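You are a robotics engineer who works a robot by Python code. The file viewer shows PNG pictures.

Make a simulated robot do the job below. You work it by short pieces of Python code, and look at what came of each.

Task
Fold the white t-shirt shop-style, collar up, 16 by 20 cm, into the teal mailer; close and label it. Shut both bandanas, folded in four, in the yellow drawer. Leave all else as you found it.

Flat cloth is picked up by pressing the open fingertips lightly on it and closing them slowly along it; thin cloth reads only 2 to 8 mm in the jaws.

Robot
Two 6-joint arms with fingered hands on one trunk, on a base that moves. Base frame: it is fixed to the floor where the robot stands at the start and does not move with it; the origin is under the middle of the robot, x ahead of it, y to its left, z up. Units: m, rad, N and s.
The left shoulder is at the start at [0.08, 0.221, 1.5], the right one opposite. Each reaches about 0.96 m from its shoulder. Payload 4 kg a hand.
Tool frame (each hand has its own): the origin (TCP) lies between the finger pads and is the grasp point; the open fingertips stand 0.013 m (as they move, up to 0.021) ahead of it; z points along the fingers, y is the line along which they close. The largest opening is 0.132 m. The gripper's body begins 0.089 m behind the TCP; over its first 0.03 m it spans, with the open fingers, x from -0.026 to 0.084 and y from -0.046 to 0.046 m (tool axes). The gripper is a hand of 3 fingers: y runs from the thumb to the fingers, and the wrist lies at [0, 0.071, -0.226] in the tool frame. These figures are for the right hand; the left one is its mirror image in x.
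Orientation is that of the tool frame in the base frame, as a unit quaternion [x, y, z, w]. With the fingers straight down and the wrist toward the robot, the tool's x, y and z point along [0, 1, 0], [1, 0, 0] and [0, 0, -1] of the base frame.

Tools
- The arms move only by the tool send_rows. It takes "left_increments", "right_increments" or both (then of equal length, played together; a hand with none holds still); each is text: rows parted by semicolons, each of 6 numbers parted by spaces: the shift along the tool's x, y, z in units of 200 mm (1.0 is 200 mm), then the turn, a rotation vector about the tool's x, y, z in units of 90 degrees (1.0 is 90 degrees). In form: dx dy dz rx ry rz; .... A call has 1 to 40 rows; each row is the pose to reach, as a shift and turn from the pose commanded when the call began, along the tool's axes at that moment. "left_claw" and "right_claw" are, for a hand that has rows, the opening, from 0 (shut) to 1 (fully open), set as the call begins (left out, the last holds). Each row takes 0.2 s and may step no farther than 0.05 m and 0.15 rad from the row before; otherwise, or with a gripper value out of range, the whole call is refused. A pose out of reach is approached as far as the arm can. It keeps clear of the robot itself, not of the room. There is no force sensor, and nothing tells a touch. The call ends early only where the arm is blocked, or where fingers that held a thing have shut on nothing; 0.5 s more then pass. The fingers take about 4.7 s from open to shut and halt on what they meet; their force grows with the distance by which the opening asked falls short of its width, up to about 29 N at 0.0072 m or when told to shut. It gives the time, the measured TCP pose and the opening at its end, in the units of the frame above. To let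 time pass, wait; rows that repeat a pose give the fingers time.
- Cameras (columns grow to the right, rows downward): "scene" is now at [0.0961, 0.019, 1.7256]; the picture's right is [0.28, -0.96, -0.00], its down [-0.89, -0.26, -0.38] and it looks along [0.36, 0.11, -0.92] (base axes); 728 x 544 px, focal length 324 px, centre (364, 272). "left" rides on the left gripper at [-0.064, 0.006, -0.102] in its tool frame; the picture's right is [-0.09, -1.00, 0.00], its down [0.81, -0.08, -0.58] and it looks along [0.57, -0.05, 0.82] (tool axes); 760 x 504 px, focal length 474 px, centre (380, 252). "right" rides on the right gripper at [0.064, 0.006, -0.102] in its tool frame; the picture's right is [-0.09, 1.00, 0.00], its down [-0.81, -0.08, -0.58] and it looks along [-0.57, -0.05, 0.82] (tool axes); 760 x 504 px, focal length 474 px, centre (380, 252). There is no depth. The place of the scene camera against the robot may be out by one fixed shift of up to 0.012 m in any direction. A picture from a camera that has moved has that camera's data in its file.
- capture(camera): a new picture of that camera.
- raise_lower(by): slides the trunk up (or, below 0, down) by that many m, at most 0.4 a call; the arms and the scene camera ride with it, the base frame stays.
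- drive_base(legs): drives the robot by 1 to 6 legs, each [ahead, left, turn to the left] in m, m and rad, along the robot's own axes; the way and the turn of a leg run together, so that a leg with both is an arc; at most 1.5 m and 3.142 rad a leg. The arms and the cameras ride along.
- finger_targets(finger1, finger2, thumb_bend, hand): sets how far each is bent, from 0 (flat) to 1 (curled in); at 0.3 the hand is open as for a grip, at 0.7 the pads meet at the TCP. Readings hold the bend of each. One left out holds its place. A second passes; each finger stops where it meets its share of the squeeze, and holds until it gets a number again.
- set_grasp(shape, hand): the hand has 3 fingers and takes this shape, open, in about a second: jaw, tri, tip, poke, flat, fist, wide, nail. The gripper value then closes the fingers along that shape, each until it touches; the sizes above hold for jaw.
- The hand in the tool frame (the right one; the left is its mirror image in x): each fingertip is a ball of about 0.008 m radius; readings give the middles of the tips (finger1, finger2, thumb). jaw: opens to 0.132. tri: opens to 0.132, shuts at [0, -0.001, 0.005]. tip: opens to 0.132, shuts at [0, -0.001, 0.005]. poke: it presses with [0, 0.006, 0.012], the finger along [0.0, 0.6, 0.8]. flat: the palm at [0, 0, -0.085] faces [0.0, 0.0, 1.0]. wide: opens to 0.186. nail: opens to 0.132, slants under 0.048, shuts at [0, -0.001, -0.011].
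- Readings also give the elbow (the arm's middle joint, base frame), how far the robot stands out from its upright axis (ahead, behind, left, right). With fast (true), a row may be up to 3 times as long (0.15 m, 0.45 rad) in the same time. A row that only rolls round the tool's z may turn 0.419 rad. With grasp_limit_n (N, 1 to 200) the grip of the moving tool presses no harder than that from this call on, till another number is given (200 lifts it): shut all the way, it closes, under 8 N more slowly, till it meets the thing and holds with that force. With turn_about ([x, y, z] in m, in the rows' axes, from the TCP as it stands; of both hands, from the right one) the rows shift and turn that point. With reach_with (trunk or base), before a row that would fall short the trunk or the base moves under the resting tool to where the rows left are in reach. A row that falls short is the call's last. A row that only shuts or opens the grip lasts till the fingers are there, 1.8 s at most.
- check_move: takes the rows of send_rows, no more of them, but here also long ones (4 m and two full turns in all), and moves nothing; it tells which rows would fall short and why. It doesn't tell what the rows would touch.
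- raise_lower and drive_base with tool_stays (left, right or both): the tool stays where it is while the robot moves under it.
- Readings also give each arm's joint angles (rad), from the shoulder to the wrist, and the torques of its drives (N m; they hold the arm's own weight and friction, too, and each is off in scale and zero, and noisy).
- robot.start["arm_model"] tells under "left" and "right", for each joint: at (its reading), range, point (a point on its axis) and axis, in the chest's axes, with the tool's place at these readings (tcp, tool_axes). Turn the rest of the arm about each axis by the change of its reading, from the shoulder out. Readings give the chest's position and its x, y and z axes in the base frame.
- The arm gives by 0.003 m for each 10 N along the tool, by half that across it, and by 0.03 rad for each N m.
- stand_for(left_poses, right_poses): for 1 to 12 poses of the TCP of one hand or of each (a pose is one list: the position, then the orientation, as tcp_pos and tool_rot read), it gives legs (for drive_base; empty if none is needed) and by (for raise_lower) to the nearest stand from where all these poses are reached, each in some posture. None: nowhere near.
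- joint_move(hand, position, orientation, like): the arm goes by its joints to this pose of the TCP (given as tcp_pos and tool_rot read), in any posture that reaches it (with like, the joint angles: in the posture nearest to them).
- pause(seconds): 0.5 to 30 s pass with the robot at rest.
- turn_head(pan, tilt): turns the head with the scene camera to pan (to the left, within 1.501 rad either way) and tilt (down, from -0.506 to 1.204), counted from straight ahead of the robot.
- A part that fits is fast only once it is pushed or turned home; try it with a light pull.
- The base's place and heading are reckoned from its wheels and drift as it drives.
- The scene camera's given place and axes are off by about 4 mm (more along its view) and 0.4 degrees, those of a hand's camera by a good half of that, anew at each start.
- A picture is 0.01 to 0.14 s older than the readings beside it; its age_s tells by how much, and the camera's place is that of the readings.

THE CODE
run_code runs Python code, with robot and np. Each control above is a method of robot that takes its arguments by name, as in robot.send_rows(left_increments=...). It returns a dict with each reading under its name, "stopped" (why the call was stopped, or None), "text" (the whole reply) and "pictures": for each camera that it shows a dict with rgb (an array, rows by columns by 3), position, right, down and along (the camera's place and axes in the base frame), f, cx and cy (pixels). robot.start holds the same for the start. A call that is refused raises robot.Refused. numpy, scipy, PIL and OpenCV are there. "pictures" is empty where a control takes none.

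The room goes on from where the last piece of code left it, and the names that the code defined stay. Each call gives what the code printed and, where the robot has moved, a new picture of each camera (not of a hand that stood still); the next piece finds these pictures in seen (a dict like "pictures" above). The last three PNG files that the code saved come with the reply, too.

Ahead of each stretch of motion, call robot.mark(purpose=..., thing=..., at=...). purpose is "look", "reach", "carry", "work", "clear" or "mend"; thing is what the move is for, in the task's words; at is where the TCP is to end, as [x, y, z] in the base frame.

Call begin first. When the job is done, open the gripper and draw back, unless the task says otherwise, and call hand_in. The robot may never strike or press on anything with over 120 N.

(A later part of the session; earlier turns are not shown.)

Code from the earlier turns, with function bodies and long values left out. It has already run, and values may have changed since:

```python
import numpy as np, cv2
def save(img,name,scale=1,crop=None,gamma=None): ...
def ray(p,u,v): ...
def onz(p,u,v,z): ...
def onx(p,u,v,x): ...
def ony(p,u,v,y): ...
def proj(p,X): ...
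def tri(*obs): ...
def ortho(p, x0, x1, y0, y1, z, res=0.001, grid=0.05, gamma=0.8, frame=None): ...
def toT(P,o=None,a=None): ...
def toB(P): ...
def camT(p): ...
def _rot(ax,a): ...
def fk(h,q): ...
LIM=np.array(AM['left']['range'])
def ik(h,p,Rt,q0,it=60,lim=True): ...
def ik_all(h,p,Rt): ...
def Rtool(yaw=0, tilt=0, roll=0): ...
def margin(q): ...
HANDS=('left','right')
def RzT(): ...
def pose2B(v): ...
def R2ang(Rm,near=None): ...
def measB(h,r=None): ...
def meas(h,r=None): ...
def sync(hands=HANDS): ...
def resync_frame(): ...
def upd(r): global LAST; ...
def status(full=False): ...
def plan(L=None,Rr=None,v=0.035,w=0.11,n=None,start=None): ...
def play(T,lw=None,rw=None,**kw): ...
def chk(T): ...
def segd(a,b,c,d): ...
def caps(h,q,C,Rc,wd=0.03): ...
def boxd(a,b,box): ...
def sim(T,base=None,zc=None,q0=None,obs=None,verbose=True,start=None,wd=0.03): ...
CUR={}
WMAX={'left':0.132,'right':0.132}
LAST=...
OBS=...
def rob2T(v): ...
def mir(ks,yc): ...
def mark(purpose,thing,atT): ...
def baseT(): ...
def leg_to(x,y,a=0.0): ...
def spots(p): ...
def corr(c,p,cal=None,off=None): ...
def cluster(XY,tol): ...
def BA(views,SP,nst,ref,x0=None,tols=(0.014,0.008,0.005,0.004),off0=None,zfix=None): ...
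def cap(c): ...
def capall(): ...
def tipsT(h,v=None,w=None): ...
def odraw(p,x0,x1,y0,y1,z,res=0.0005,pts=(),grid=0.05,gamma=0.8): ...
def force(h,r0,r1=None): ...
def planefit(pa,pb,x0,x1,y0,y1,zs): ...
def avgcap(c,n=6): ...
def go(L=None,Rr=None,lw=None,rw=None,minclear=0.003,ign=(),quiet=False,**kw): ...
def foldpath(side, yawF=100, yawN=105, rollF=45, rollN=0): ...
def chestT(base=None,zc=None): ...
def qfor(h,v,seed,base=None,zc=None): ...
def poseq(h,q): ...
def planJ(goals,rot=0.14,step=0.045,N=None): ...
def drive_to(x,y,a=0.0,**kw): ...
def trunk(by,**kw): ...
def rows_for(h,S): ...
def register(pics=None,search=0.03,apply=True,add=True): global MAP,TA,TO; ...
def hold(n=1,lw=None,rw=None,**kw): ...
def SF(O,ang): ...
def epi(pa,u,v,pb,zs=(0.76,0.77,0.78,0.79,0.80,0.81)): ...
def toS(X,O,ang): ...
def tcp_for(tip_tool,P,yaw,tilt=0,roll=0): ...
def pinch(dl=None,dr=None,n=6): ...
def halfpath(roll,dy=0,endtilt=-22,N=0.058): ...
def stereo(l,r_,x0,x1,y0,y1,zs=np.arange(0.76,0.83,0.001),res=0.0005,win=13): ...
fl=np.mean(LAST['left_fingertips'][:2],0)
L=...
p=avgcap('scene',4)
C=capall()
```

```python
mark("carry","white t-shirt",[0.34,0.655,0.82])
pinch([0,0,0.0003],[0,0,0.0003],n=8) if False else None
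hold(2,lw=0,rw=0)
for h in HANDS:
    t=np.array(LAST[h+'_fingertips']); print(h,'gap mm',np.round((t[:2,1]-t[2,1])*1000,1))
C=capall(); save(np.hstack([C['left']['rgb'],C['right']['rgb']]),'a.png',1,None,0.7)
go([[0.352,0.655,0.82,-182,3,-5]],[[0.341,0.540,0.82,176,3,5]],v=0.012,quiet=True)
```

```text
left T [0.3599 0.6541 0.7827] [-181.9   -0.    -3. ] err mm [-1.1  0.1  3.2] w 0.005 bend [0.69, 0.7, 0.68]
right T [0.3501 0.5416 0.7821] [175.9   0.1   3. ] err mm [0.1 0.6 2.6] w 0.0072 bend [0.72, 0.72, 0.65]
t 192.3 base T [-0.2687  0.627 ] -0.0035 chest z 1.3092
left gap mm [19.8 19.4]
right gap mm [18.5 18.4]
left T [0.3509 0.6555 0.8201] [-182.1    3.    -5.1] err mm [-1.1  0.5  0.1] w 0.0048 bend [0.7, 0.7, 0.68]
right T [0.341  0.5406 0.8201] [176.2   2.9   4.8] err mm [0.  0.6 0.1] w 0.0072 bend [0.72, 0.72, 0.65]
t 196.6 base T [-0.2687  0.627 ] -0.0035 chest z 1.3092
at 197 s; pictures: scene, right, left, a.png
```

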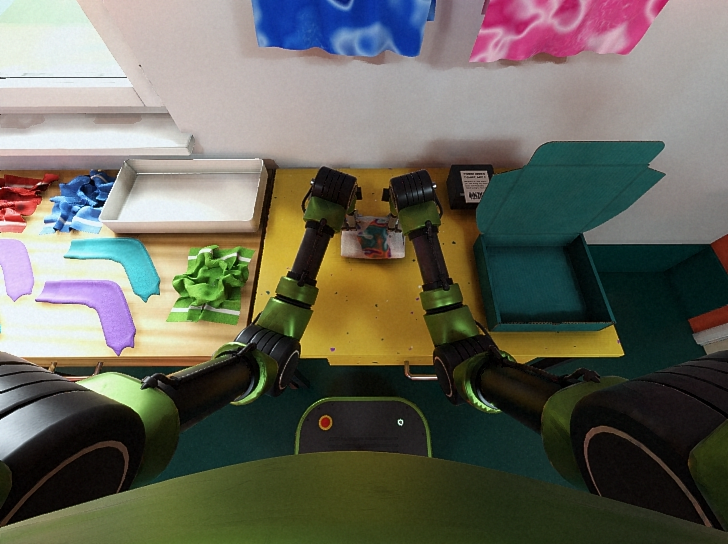

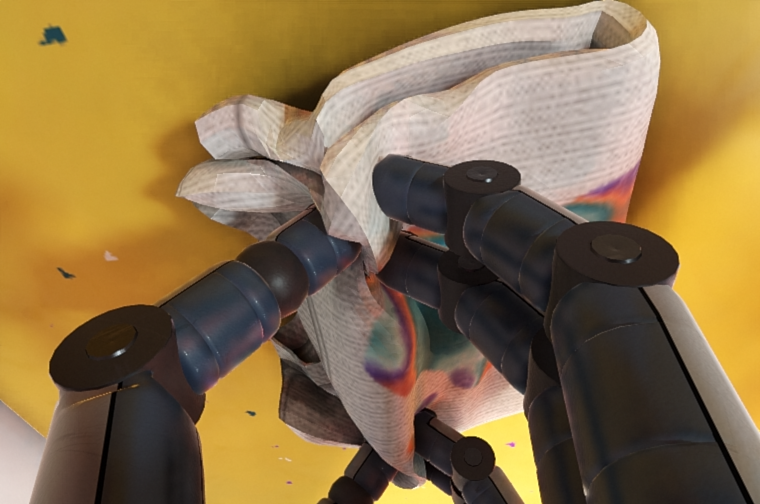

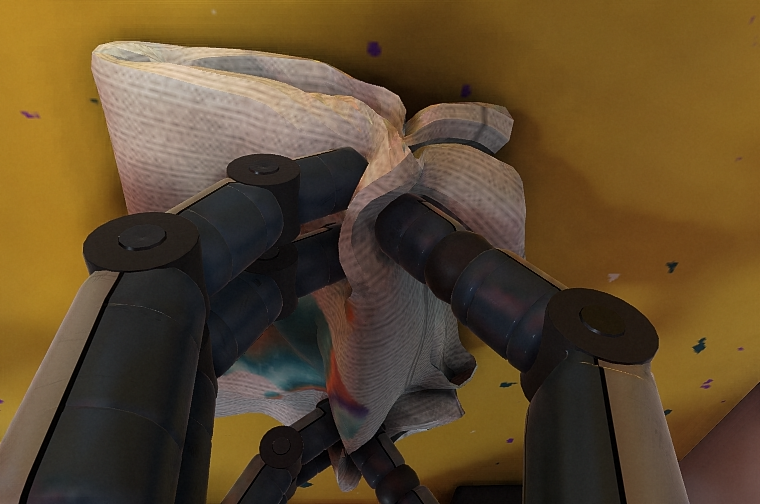

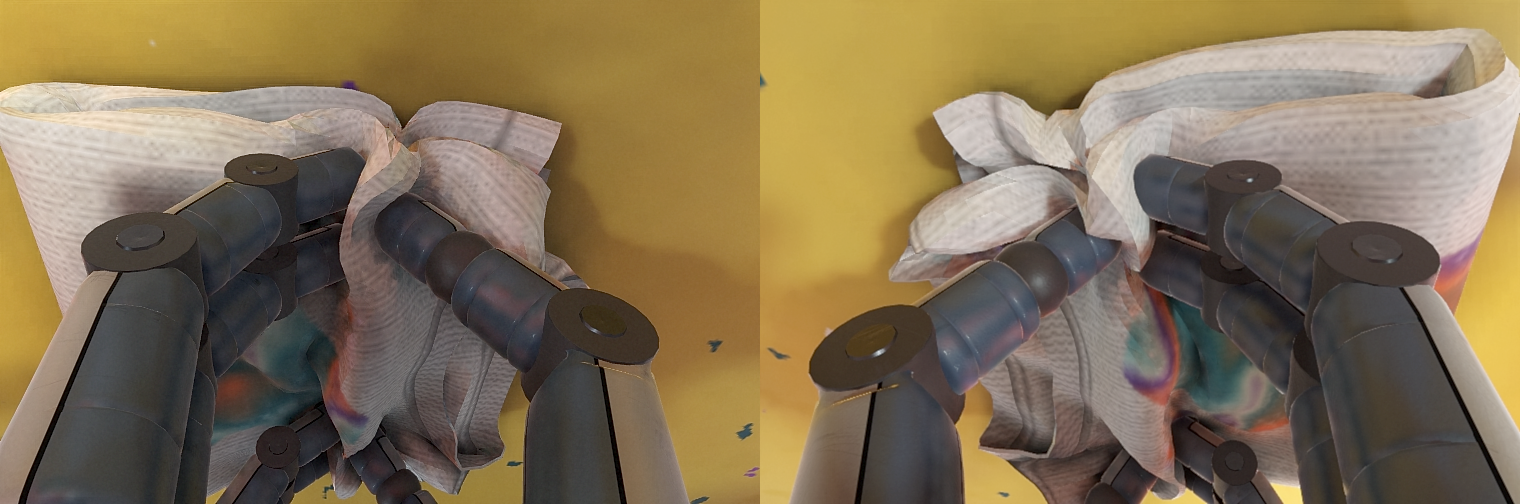

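```python
import inspect,types
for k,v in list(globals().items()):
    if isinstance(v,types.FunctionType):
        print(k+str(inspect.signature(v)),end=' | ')
print(); print(OBS); print(WMAX, CUR)
P=capall()
for c in P: save(P[c]['rgb'],'now_'+c+'.png')
```

```text
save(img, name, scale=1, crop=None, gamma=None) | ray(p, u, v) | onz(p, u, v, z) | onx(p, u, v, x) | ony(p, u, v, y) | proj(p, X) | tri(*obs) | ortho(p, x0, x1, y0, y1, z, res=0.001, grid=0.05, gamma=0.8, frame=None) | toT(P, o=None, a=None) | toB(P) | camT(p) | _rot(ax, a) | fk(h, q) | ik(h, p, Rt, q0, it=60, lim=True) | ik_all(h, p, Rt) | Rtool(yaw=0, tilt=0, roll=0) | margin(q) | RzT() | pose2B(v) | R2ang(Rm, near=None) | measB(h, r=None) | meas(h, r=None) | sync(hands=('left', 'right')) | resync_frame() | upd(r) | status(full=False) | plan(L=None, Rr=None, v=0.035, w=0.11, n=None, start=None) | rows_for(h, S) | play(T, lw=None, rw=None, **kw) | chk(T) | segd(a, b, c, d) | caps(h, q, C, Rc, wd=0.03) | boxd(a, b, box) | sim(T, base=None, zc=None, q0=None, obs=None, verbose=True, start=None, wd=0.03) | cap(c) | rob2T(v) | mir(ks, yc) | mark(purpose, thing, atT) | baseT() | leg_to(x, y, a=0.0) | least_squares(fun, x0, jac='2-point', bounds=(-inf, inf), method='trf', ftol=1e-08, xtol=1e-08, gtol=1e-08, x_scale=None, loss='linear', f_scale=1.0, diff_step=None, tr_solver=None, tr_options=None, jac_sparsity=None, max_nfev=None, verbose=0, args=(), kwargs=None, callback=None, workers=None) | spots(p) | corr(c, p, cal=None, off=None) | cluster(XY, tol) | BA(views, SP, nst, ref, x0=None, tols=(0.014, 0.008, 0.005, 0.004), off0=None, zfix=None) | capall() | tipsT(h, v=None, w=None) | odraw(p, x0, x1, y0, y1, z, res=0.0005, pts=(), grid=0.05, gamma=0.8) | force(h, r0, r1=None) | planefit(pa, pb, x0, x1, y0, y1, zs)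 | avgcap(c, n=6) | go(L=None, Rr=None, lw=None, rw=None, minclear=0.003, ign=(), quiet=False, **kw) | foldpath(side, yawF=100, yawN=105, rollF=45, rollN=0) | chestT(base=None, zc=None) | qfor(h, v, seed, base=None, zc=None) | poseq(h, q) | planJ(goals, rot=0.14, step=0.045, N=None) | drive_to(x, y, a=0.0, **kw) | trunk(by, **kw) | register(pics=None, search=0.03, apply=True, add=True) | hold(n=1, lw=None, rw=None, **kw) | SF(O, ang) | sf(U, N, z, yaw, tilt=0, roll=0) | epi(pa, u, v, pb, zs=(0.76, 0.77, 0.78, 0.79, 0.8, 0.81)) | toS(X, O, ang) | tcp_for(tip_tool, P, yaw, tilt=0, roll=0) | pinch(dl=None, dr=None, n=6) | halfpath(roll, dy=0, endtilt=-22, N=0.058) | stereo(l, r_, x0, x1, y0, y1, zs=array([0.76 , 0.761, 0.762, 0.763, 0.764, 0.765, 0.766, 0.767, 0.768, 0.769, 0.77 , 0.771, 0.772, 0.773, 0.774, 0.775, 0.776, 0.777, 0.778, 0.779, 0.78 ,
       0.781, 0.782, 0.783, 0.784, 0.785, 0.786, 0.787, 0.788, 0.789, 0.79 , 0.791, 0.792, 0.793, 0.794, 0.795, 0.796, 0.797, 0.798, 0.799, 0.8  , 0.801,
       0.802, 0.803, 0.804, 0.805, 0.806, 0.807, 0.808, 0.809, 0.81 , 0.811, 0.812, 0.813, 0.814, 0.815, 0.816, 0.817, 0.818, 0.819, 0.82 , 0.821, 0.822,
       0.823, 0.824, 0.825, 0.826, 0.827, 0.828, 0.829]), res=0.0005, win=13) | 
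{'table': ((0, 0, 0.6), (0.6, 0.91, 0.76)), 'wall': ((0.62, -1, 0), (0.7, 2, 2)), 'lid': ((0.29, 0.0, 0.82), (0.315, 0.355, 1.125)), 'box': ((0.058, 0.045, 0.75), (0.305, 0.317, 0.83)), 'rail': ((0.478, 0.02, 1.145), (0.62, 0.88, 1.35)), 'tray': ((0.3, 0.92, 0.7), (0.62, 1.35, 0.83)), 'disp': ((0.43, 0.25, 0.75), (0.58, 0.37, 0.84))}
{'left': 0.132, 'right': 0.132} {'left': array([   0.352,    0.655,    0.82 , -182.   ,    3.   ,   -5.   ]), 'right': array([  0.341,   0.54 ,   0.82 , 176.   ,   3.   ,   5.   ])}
at 197 s; pictures: now_scene.png, now_left.png, now_right.png
```

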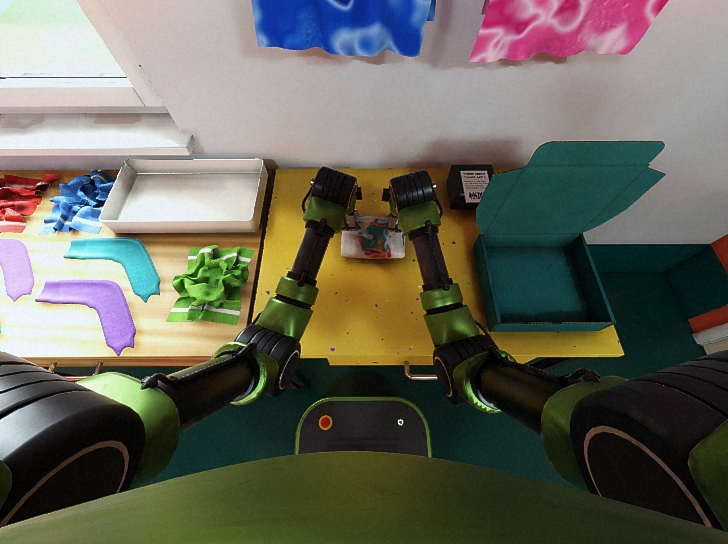

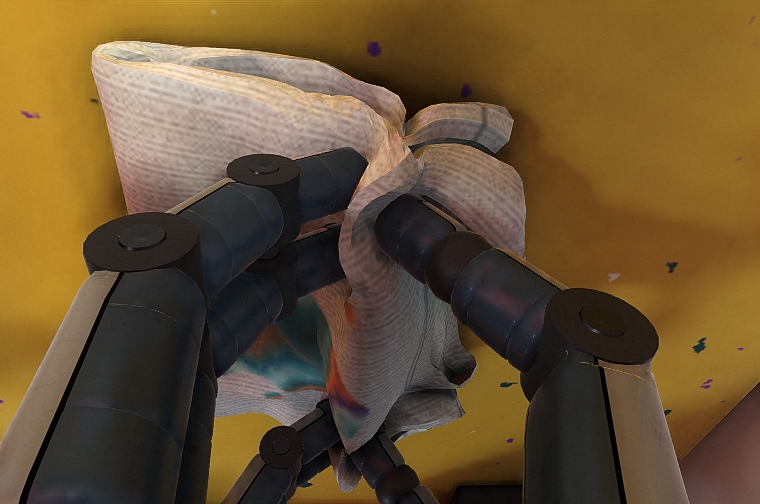

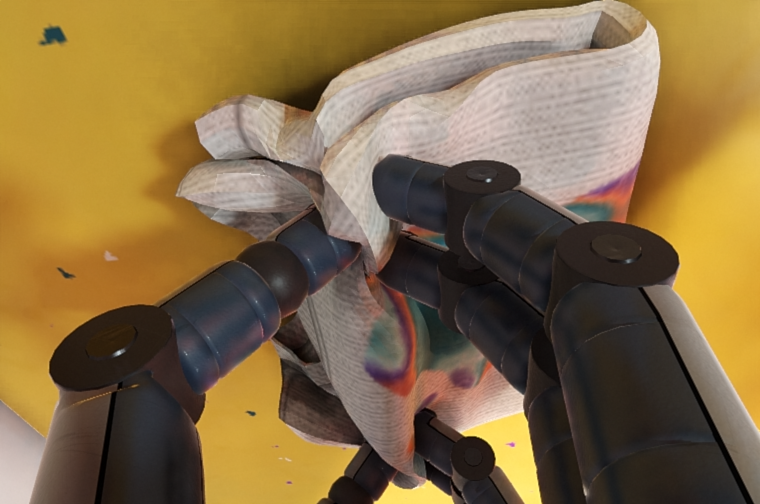

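```python
print('start base',toT([0,0,0]), baseT())
yc=0.5975
Lk=[[0.335,0.655,0.90,-182,3,-5],[0.225,0.655,0.975,-181,3,-5]]
Rk=[[0.325,0.540,0.90,177,3,5],[0.220,0.540,0.975,179,3,5]]
T1=plan(Lk,Rk); q1,_,_=sim(T1)
b2=np.array([-0.2687,0.627-(yc-0.181),0.])
st={'left':np.array(Lk[-1])-[0,yc-0.181,0,0,0,0],'right':np.array(Rk[-1])-[0,yc-0.181,0,0,0,0]}
print(b2,st)
Lk2=[[0.16,0.2385,0.90,-181,3,-5],[0.19,0.2385,0.82,-181,3,-5],[0.21,0.2385,0.79,-181,3,-5]]
Rk2=[[k[0],0.1235,k[2],179,3,5] for k in Lk2]
T2=plan(Lk2,Rk2,start=st); sim(T2,base=b2,q0=q1)
```

```text
start base [-0.3127  0.1779  0.    ] [-0.2687  0.627  -0.0035]
rows 8
  left {'err': 0.0, 'marg': 0.192, 'dq': 0.112, 'j4': 1.648, 'at': (3, 7)} q [-0.48  0.25  0.    2.22 -0.25 -1.74 -2.78]
  right {'err': 0.0, 'marg': 0.152, 'dq': 0.11, 'j4': 1.737, 'at': (7, 7)} q [-0.35  0.19  0.    2.3  -0.18 -1.76 -2.85]
  clear {'arms': (0.033, 0, 'wrist', 'wrist')}
[-0.2687  0.2105  0.    ] {'left': array([   0.225 ,    0.2385,    0.975 , -181.    ,    3.    ,   -5.    ]), 'right': array([  0.22  ,   0.1235,   0.975 , 179.    ,   3.    ,   5.    ])}
rows 8
  left {'err': 0.0, 'marg': 0.238, 'dq': 0.108, 'j4': 1.954, 'at': (0, 7)} q [-0.5  -0.04  0.    1.95 -0.28 -1.22 -2.62]
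  right {'err': 0.0, 'marg': 0.167, 'dq': 0.11, 'j4': 2.017, 'at': (0, 7)} q [-0.35 -0.1   0.    2.02 -0.2  -1.2  -2.73]
  clear {'arms': (0.035, 0, 'wrist', 'wrist'), 'lid': (0.029, 7, 'right', 'th'), 'box': (-0.012, 5, 'left', 'f')}
at 197 s; pictures: none, as the robot has not moved
```

```python
print(LIM)
Lk=[[0.333,0.655,0.895,-182,3,-5],[0.205,0.655,0.965,-180,3,-5]]
Rk=[[0.324,0.540,0.895,176,3,5],[0.200,0.540,0.965,177,3,5]]
T1=plan(Lk,Rk,v=0.028); q1,res,_=sim(T1)
if min(res[h]['marg'] for h in res)>0.05:
    mark('carry','white t-shirt',[0.2,0.6,0.965])
    play(T1); status()
```

```text
[[-1.8675  1.8675]
 [-1.1519  2.1642]
 [ 0.      0.    ]
 [ 0.0349  2.5656]
 [-2.8623  2.8623]
 [-2.0071  2.0071]
 [-3.002   3.002 ]]
rows 10
  left {'err': 0.0, 'marg': 0.195, 'dq': 0.095, 'j4': 1.64, 'at': (3, 7)} q [-0.5   0.19  0.    2.27 -0.28 -1.74 -2.75]
  right {'err': 0.0, 'marg': 0.192, 'dq': 0.095, 'j4': 1.728, 'at': (6, 7)} q [-0.38  0.13  0.    2.34 -0.22 -1.75 -2.81]
  clear {'arms': (0.032, 9, 'wrist', 'wrist')}
left T [0.2032 0.6552 0.9646] [-180.     3.2   -5.1] err mm [-1.8  0.2 -0.4] w 0.0048 bend [0.7, 0.7, 0.68]
right T [0.1998 0.5403 0.9651] [176.6   3.    4.8] err mm [-0.2  0.3  0.1] w 0.0072 bend [0.72, 0.72, 0.65]
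t 199.2 base T [-0.2687  0.627 ] -0.0035 chest z 1.3092
at 200 s; pictures: scene, right, left
```

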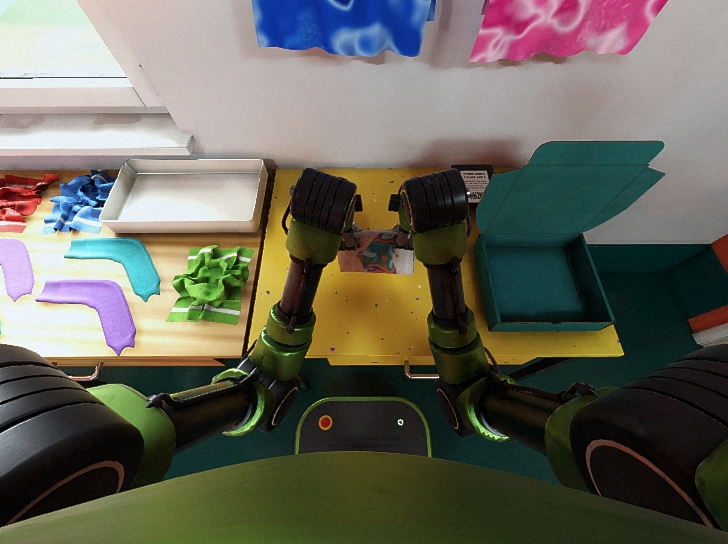

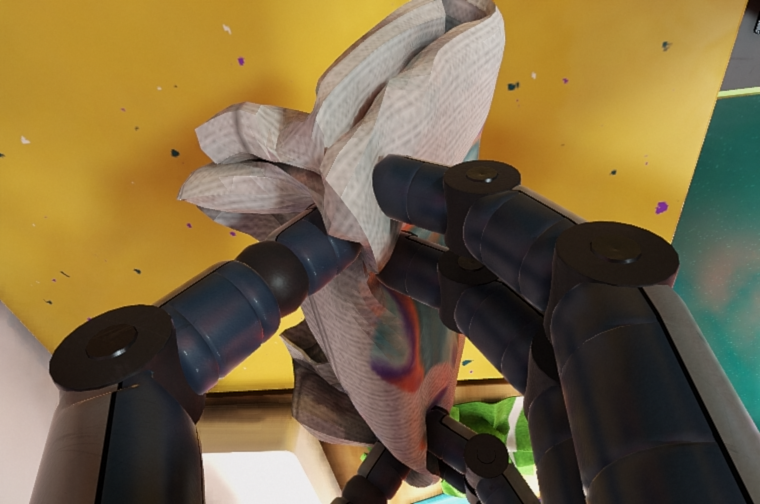

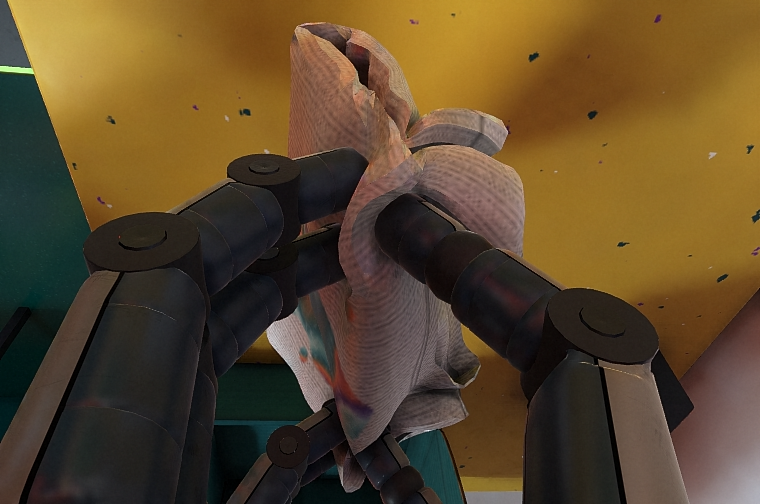

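```python
P=capall(); P['scene']=avgcap('scene',5)
save(P['scene']['rgb'],'s.png',scale=6,crop=(320,210,440,290))
print(tri((P['left'],296,27),(P['scene'],339,270)))
print(tri((P['right'],497,8),(P['scene'],414,274)))
print(tri((P['left'],272,335),(P['right'],497,8)))
print(tipsT('left'),tipsT('right'))
```

```text
(array([0.1762, 0.6786, 0.8748]), [0.0004, 0.0004])
(array([0.1598, 0.5102, 0.8846]), [0.0014, 0.0014])
(array([0.1606, 0.5117, 0.8832]), [0.0002, 0.0002])
[[0.1962 0.6675 0.9582]
 [0.1947 0.6417 0.9609]
 [0.2141 0.6549 0.9635]] [[0.1954 0.5289 0.96  ]
 [0.1972 0.5532 0.9617]
 [0.2144 0.5397 0.9648]]
at 201 s; pictures: s.png
```

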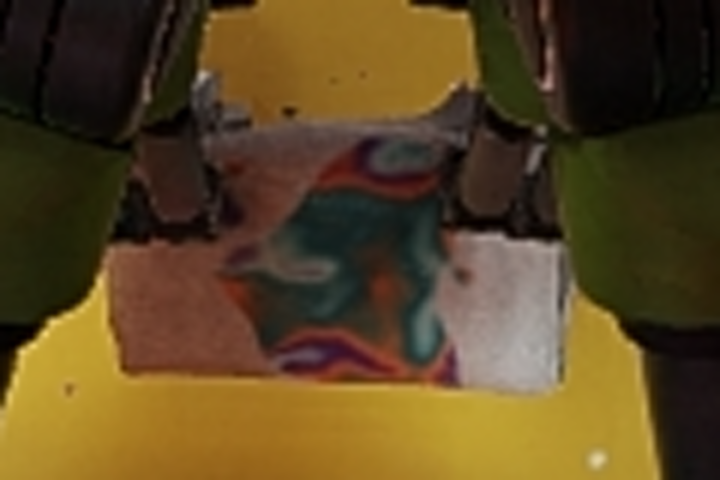

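```python
mark('carry','white t-shirt',[0.197,0.183,0.965])
drive_to(-0.274,0.213,0.0)
x=register(add=False); status()
```

```text
left T [0.1986 0.237  0.9646] [-180.     3.3   -5.2] err mm [0. 0. 0.] w 0.0048 bend [0.7, 0.7, 0.68]
right T [0.1947 0.1219 0.965 ] [176.6   2.9   4.8] err mm [0. 0. 0.] w 0.0072 bend [0.72, 0.72, 0.65]
t 203.7 base T [-0.2713  0.2063] -0.0025 chest z 1.3092
register: 12 of 32 spots, shift mm [-1.1  6.8] deg 0.23 rms mm 0.8
left T [0.1988 0.2437 0.9646] [-179.8    3.3   -5.2] err mm [0. 0. 0.] w 0.0048 bend [0.7, 0.7, 0.68]
right T [0.1954 0.1286 0.965 ] [176.8   2.9   4.8] err mm [0. 0. 0.] w 0.0072 bend [0.72, 0.72, 0.65]
t 203.7 base T [-0.271   0.2111] 0.0015 chest z 1.3092
at 204 s; pictures: scene, right, left
```

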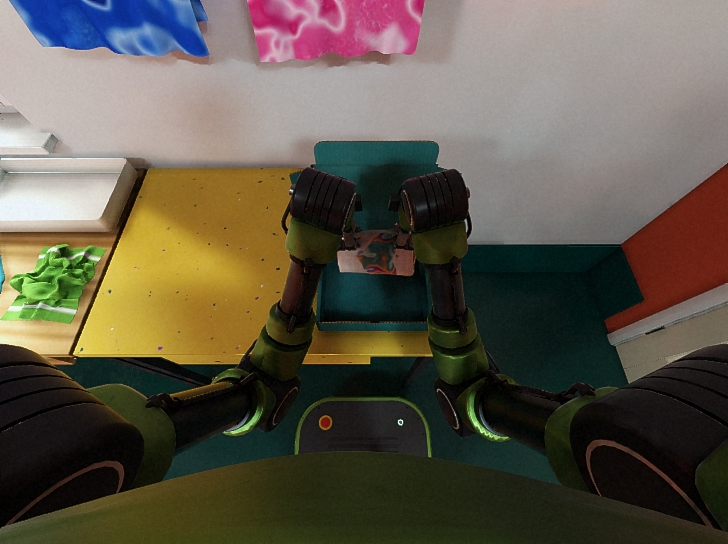

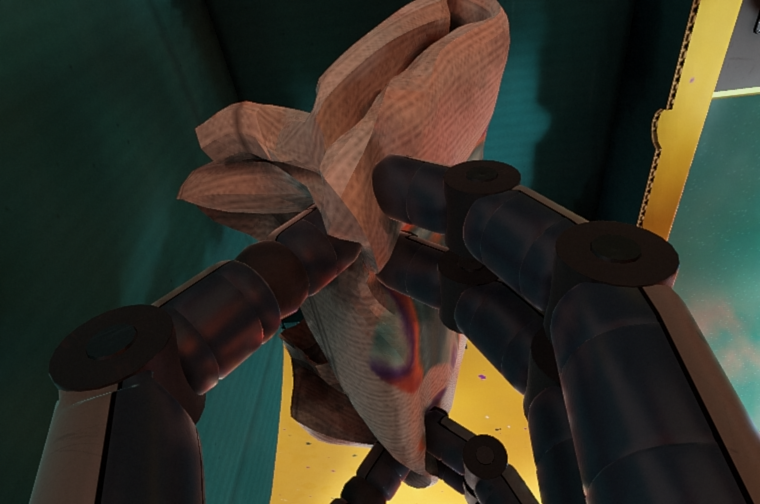

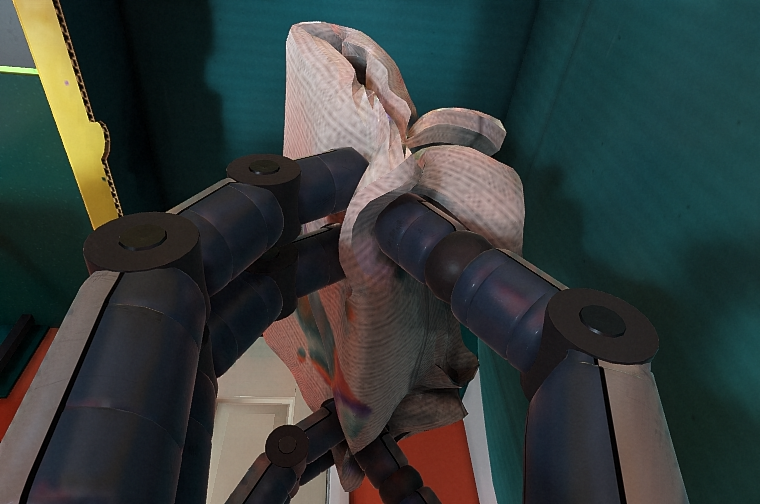

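```python
P=capall(); P['scene']=avgcap('scene',5); PM=P
save(P['scene']['rgb'],'s.png',scale=6,crop=(300,220,450,350),gamma=0.6)
save(P['left']['rgb'],'l.png',scale=3,crop=(0,0,260,260),gamma=0.6)
save(P['right']['rgb'],'r.png',scale=3,crop=(500,0,760,260),gamma=0.6)
print(tri((P['left'],108,143),(P['right'],655,130)))
print('fold L',tri((P['left'],289,27),(P['scene'],337,270)))
print('fold R',tri((P['right'],503,8),(P['scene'],414,275)))
print('collar end',tri((P['left'],478,375),(P['right'],180,195)),tri((P['left'],466,415),(P['right'],197,127)))
```

```text
(array([0.0653, 0.1818, 0.8243]), [0.0001, 0.0001])
fold L (array([0.1681, 0.2669, 0.8816]), [0.0017, 0.0017])
fold R (array([0.1526, 0.0958, 0.8845]), [0.0015, 0.0015])
collar end (array([0.2625, 0.1273, 0.9303]), [0.0013, 0.0013]) (array([0.2534, 0.1048, 0.9349]), [0.0062, 0.0062])
at 204 s; pictures: s.png, l.png, r.png
```

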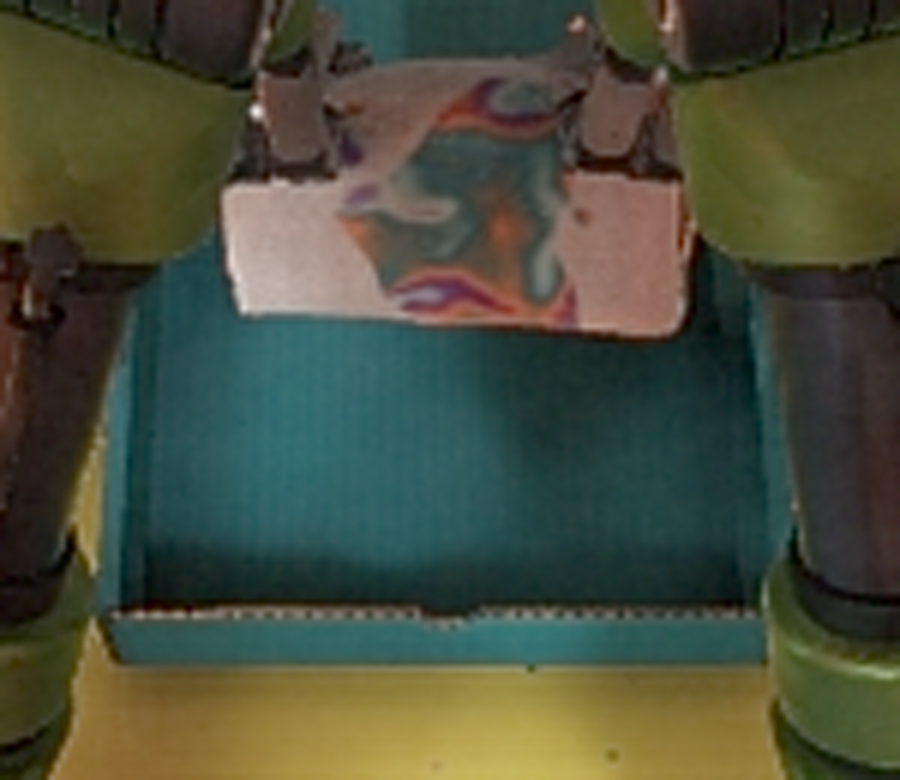

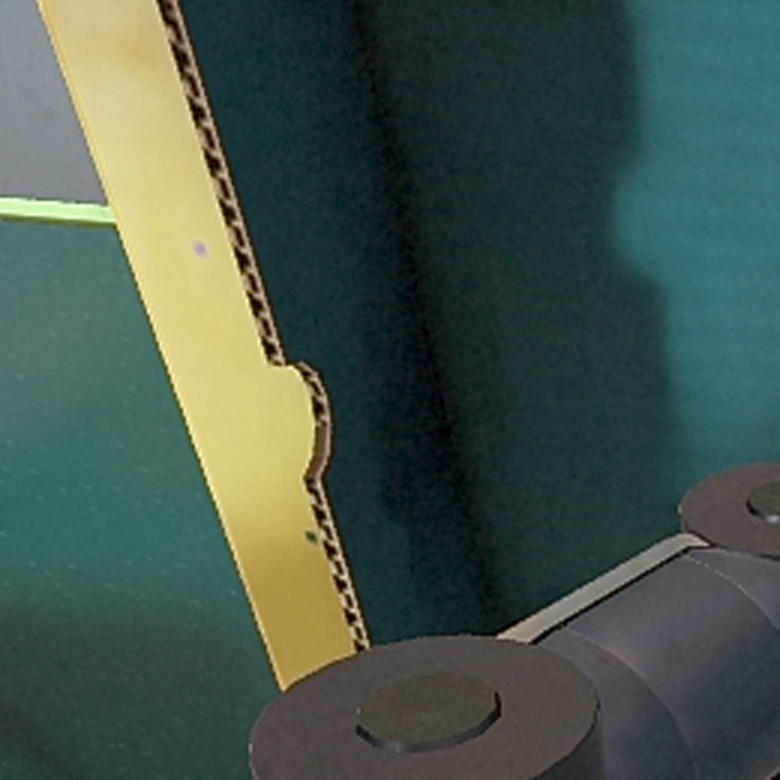

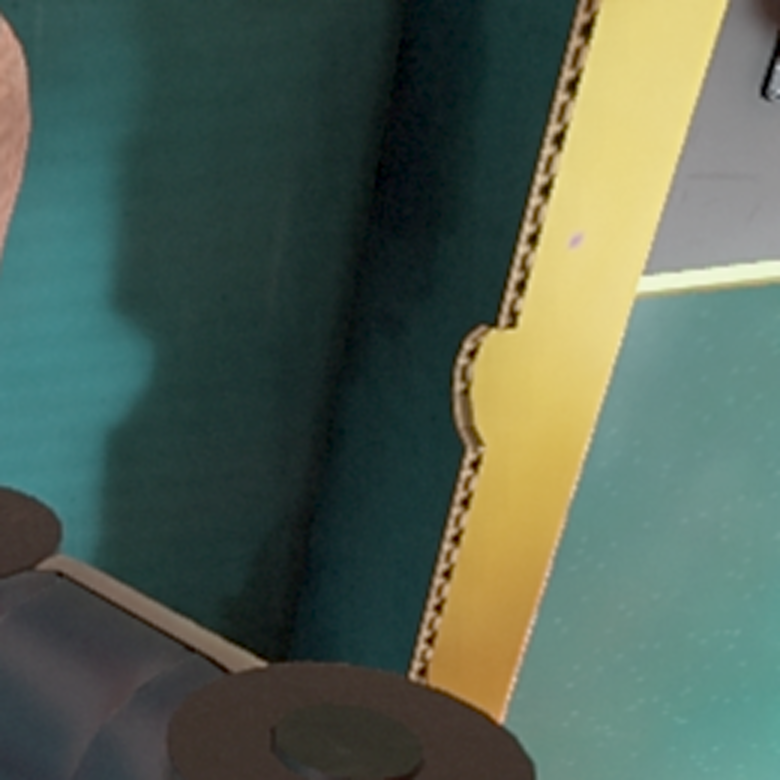

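```python
print(tri((P['left'],92,121),(P['right'],658,150)),tri((P['left'],104,160),(P['right'],669,108)))
OBS.pop('box',None)
OBS['bfront']=((0.061,0.047,0.75),(0.067,0.316,0.834))
OBS['bleft']=((0.061,0.302,0.75),(0.305,0.317,0.834))
OBS['bright']=((0.061,0.046,0.75),(0.305,0.061,0.834))
OBS['bback']=((0.296,0.046,0.75),(0.305,0.317,0.834))
pts=[(0.135,0.885),(0.132,0.853),(0.160,0.838),(0.184,0.812),(0.198,0.7865)]
Lk=[[x+0.002,0.2405,z,-180,3,-5] for x,z in pts]; Rk=[[x,0.1255,z,177,3,5] for x,z in pts]
T1=plan(Lk,Rk,v=[0.03,0.02,0.018,0.018,0.016]); q1,res,mind=sim(T1)
if min(res[h]['marg'] for h in res)>0.04 and min(m[0] for m in mind.values())>0.004:
    mark('carry','white t-shirt',[0.198,0.183,0.7865])
    r0=LAST
    play(T1); status()
```

```text
(array([0.0608, 0.1941, 0.8241]), [0.0003, 0.0003]) (array([0.0604, 0.1707, 0.8236]), [0.0002, 0.0002])
rows 12
  left {'err': 0.0, 'marg': 0.238, 'dq': 0.081, 'j4': 1.965, 'at': (2, 4)} q [-0.51 -0.06  0.    1.96 -0.3  -1.22 -2.59]
  right {'err': 0.0, 'marg': 0.164, 'dq': 0.092, 'j4': 2.031, 'at': (2, 4)} q [-0.37 -0.12  0.    2.03 -0.24 -1.2  -2.67]
  clear {'arms': (0.031, 0, 'wrist', 'wrist'), 'lid': (0.039, 11, 'left', 'th'), 'bfront': (0.032, 5, 'right', 'f'), 'bleft': (0.036, 11, 'left', 'cam'), 'bright': (0.036, 11, 'right', 'cam'), 'bback': (0.045, 11, 'left', 'th')}
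left T [0.1983 0.2377 0.7894] [-180.1    2.8   -5.2] err mm [-1.7 -2.8  2.9] w 0.0048 bend [0.7, 0.7, 0.68]
right T [0.1971 0.1243 0.7888] [176.9   3.1   4.9] err mm [-0.9 -1.2  2.3] w 0.0072 bend [0.72, 0.72, 0.65]
t 207.0 base T [-0.271   0.2106] 0.0015 chest z 1.3094
at 207 s; pictures: scene, right, left
```

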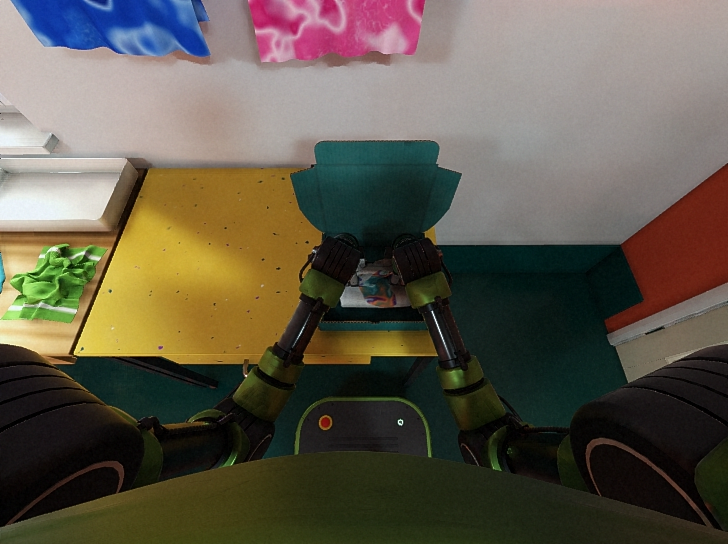

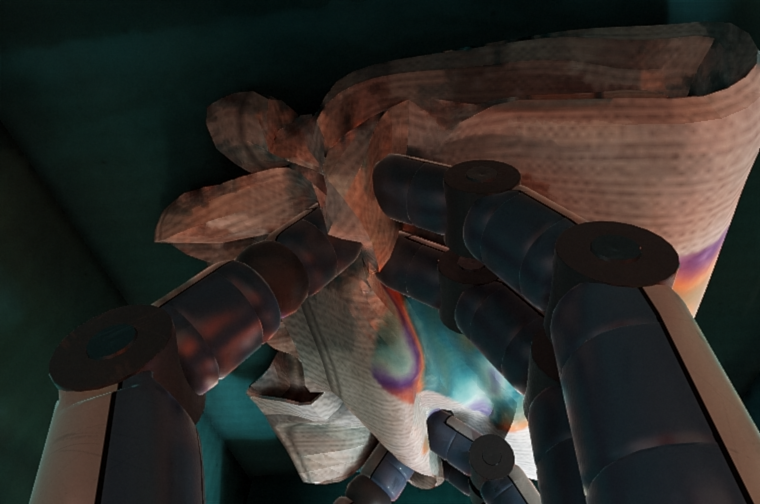

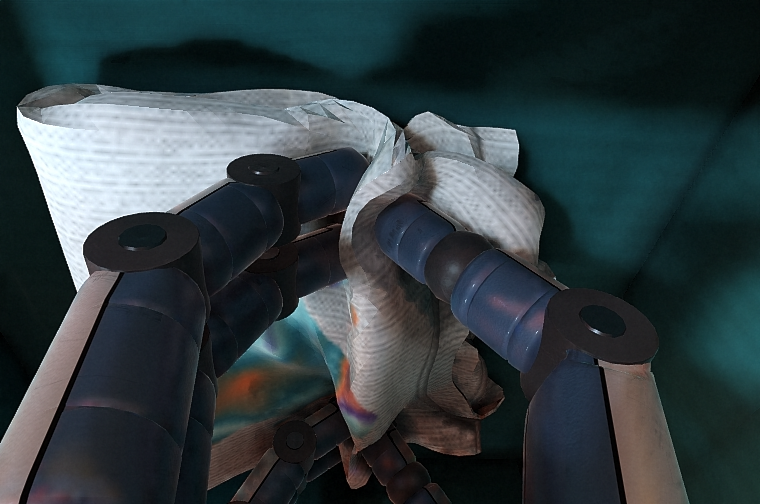

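```python
P=capall(); P['scene']=avgcap('scene',5)
save(P['scene']['rgb'],'s.png',scale=6,crop=(300,220,450,350),gamma=0.6)
print('fold L',tri((P['left'],19,100),(P['scene'],341,305)))
for z in(0.765,0.775,0.785,0.795): print(z,'L fold',onz(P['left'],19,100,z),'R fold',onz(P['right'],758,55,z),'L hem',onz(P['left'],518,135,z),'R hem',onz(P['right'],208,115,z),'R sh',onz(P['right'],156,240,z))
print(force('left',r0),force('right',r0))
save(P['left']['rgb'],'l.png',gamma=0.55); save(P['right']['rgb'],'r.png',gamma=0.55)
```

```text
fold L (array([0.119 , 0.2647, 0.7842]), [0.0001, 0.0001])
0.765 L fold [0.106  0.2555 0.765 ] R fold [0.1068 0.0994 0.765 ] L hem [0.2396 0.2556 0.765 ] R hem [0.2417 0.0968 0.765 ] R sh [0.2754 0.1357 0.765 ]
0.775 L fold [0.1127 0.2603 0.775 ] R fold [0.1133 0.0953 0.775 ] L hem [0.2355 0.2603 0.775 ] R hem [0.2368 0.0929 0.775 ] R sh [0.2676 0.1285 0.775 ]
0.785 L fold [0.1195 0.265  0.785 ] R fold [0.1199 0.0912 0.785 ] L hem [0.2313 0.2651 0.785 ] R hem [0.2318 0.089  0.785 ] R sh [0.2598 0.1213 0.785 ]
0.795 L fold [0.1263 0.2698 0.795 ] R fold [0.1264 0.0871 0.795 ] L hem [0.2272 0.2698 0.795 ] R hem [0.2269 0.0851 0.795 ] R sh [0.252  0.1142 0.795 ]
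[ 6.7 -7.2 -0.8] [6.  1.9 0. ]
at 209 s; pictures: s.png, l.png, r.png
```

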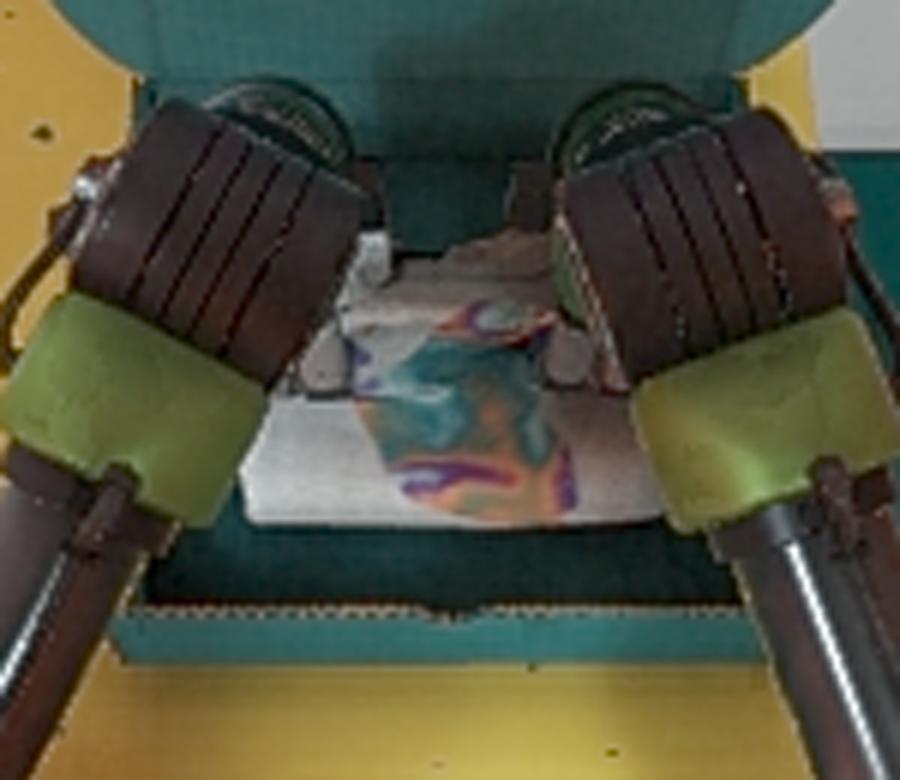

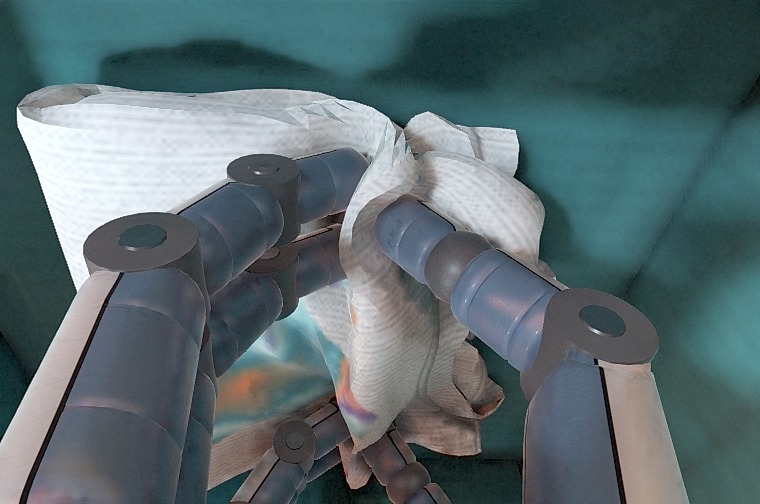

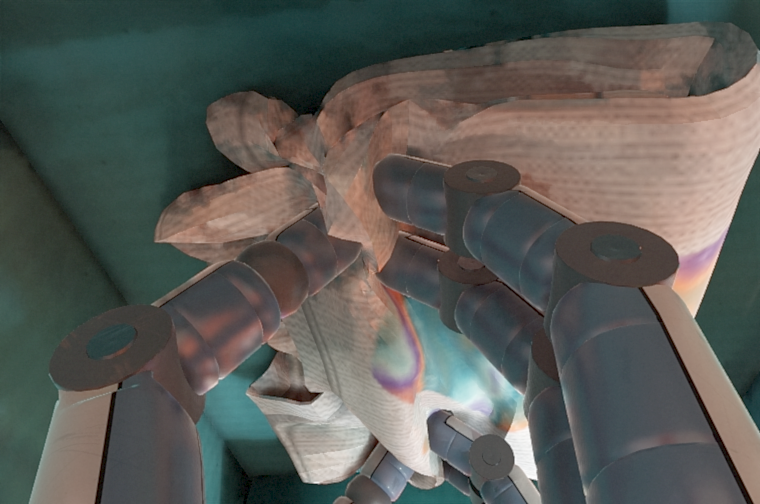

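```python
mark('work','white t-shirt',[0.194,0.182,0.7855])
zs=np.r_[0.7885,0.7882,0.7875,0.787,0.7865,0.786,0.7855,0.7853,0.7852,0.7852]
xs=np.linspace(0.198,0.194,10)
T1={'left':np.array([[x+0.001,0.2385,z,-180,3,-5] for x,z in zip(xs,zs)]),'right':np.array([[x-0.001,0.1245,z,177,3,5] for x,z in zip(xs,zs)])}
play(T1,lw=0.056,rw=0.056); status()
P=capall();save(P['left']['rgb'],'l.png',gamma=0.55); save(P['right']['rgb'],'r.png',gamma=0.55)
save(avgcap('scene',4)['rgb'],'s.png',scale=6,crop=(300,220,450,350),gamma=0.6)
```

```text
left T [0.1939 0.2365 0.7868] [-180.1    2.9   -4.9] err mm [-1.1 -2.   1.6] w 0.025 bend [0.64, 0.64, 0.62]
right T [0.1923 0.1224 0.7868] [176.8   3.    4.8] err mm [-0.7 -2.1  1.6] w 0.0223 bend [0.65, 0.65, 0.63]
t 211.1 base T [-0.2709  0.2106] 0.0015 chest z 1.3092
at 212 s; pictures: scene, right, left, l.png, r.png, s.png
```

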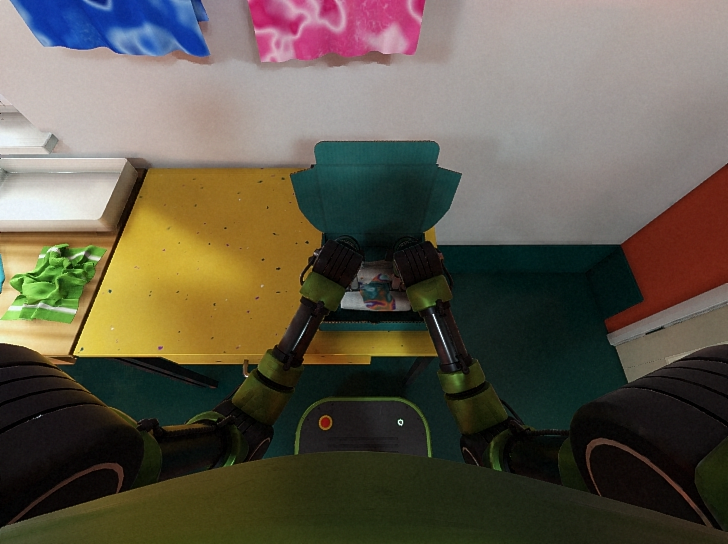

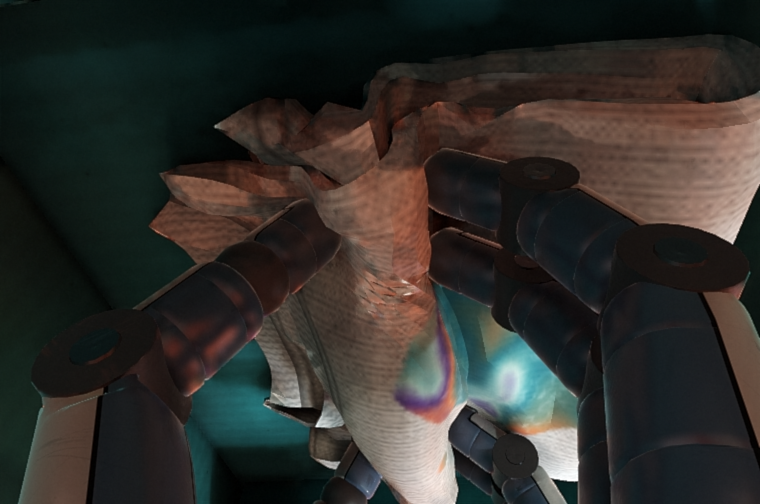

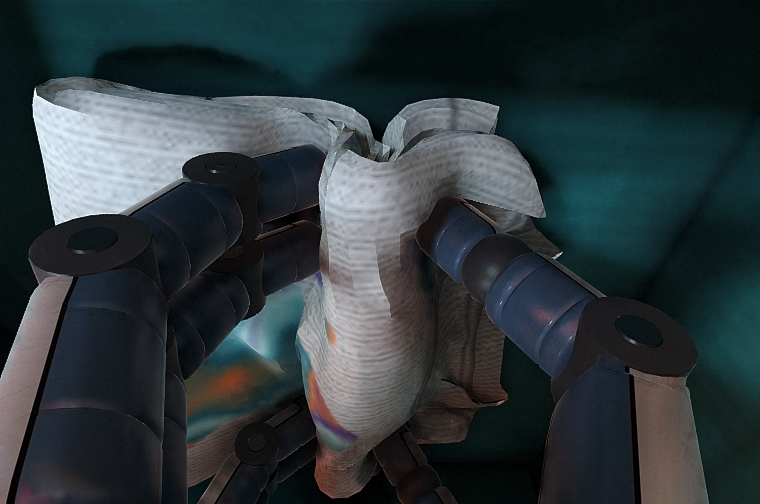

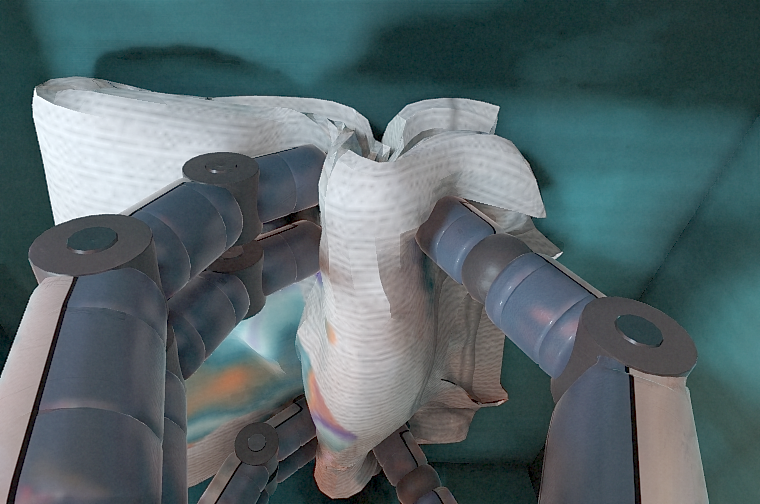

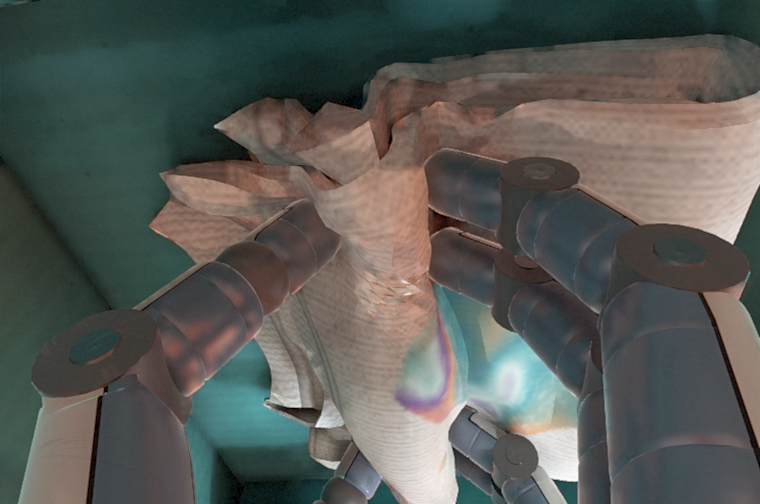

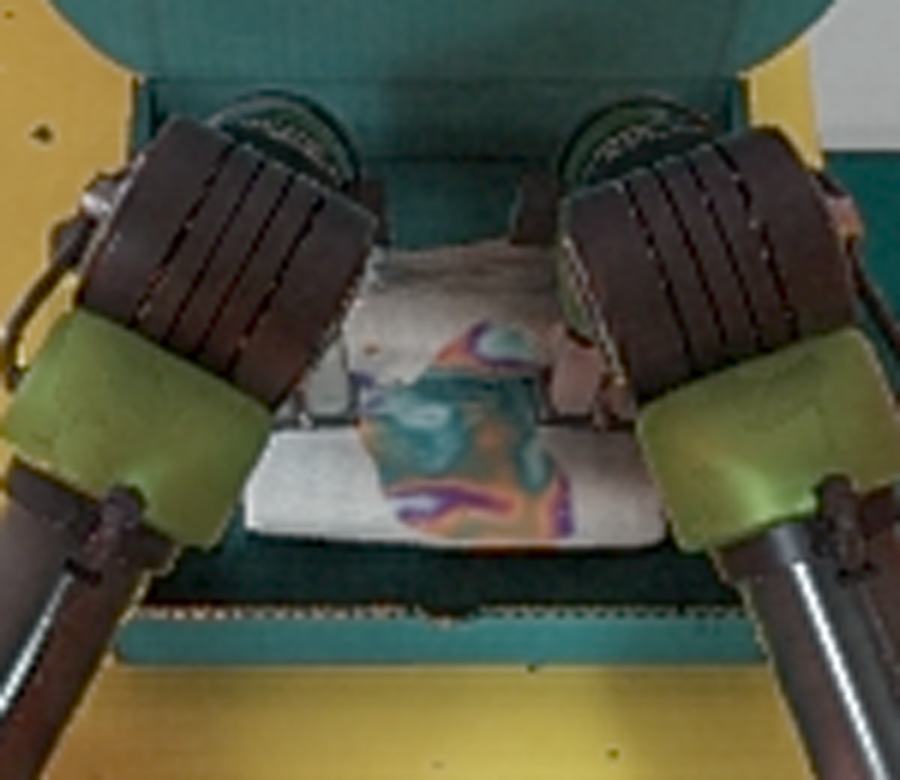

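```python
zs=np.r_[0.786,0.7866,0.7868,0.7868,0.7868,0.7868]
T1={'left':np.array([[0.195,0.2375,z,-180,3,-5] for z in zs]),'right':np.array([[0.193,0.1235,z,177,3,5] for z in zs])}
play(T1,lw=0.062,rw=0.062); status()
def look3(crop=(300,220,450,350),g=0.55,sc=6):
    global P
    P=capall(); P['scene']=avgcap('scene',4)
    save(P['scene']['rgb'],'s.png',scale=sc,crop=crop,gamma=0.6)
look3()
```

```text
left T [0.1945 0.236  0.7874] [-180.1    2.8   -5. ] err mm [-0.5 -1.5  0.6] w 0.0355 bend [0.59, 0.58, 0.6]
right T [0.1929 0.1223 0.7875] [176.8   2.8   4.9] err mm [-0.1 -1.2  0.7] w 0.0329 bend [0.6, 0.6, 0.61]
t 214.7 base T [-0.271   0.2106] 0.0015 chest z 1.3092
at 215 s; pictures: scene, right, left, s.png
```

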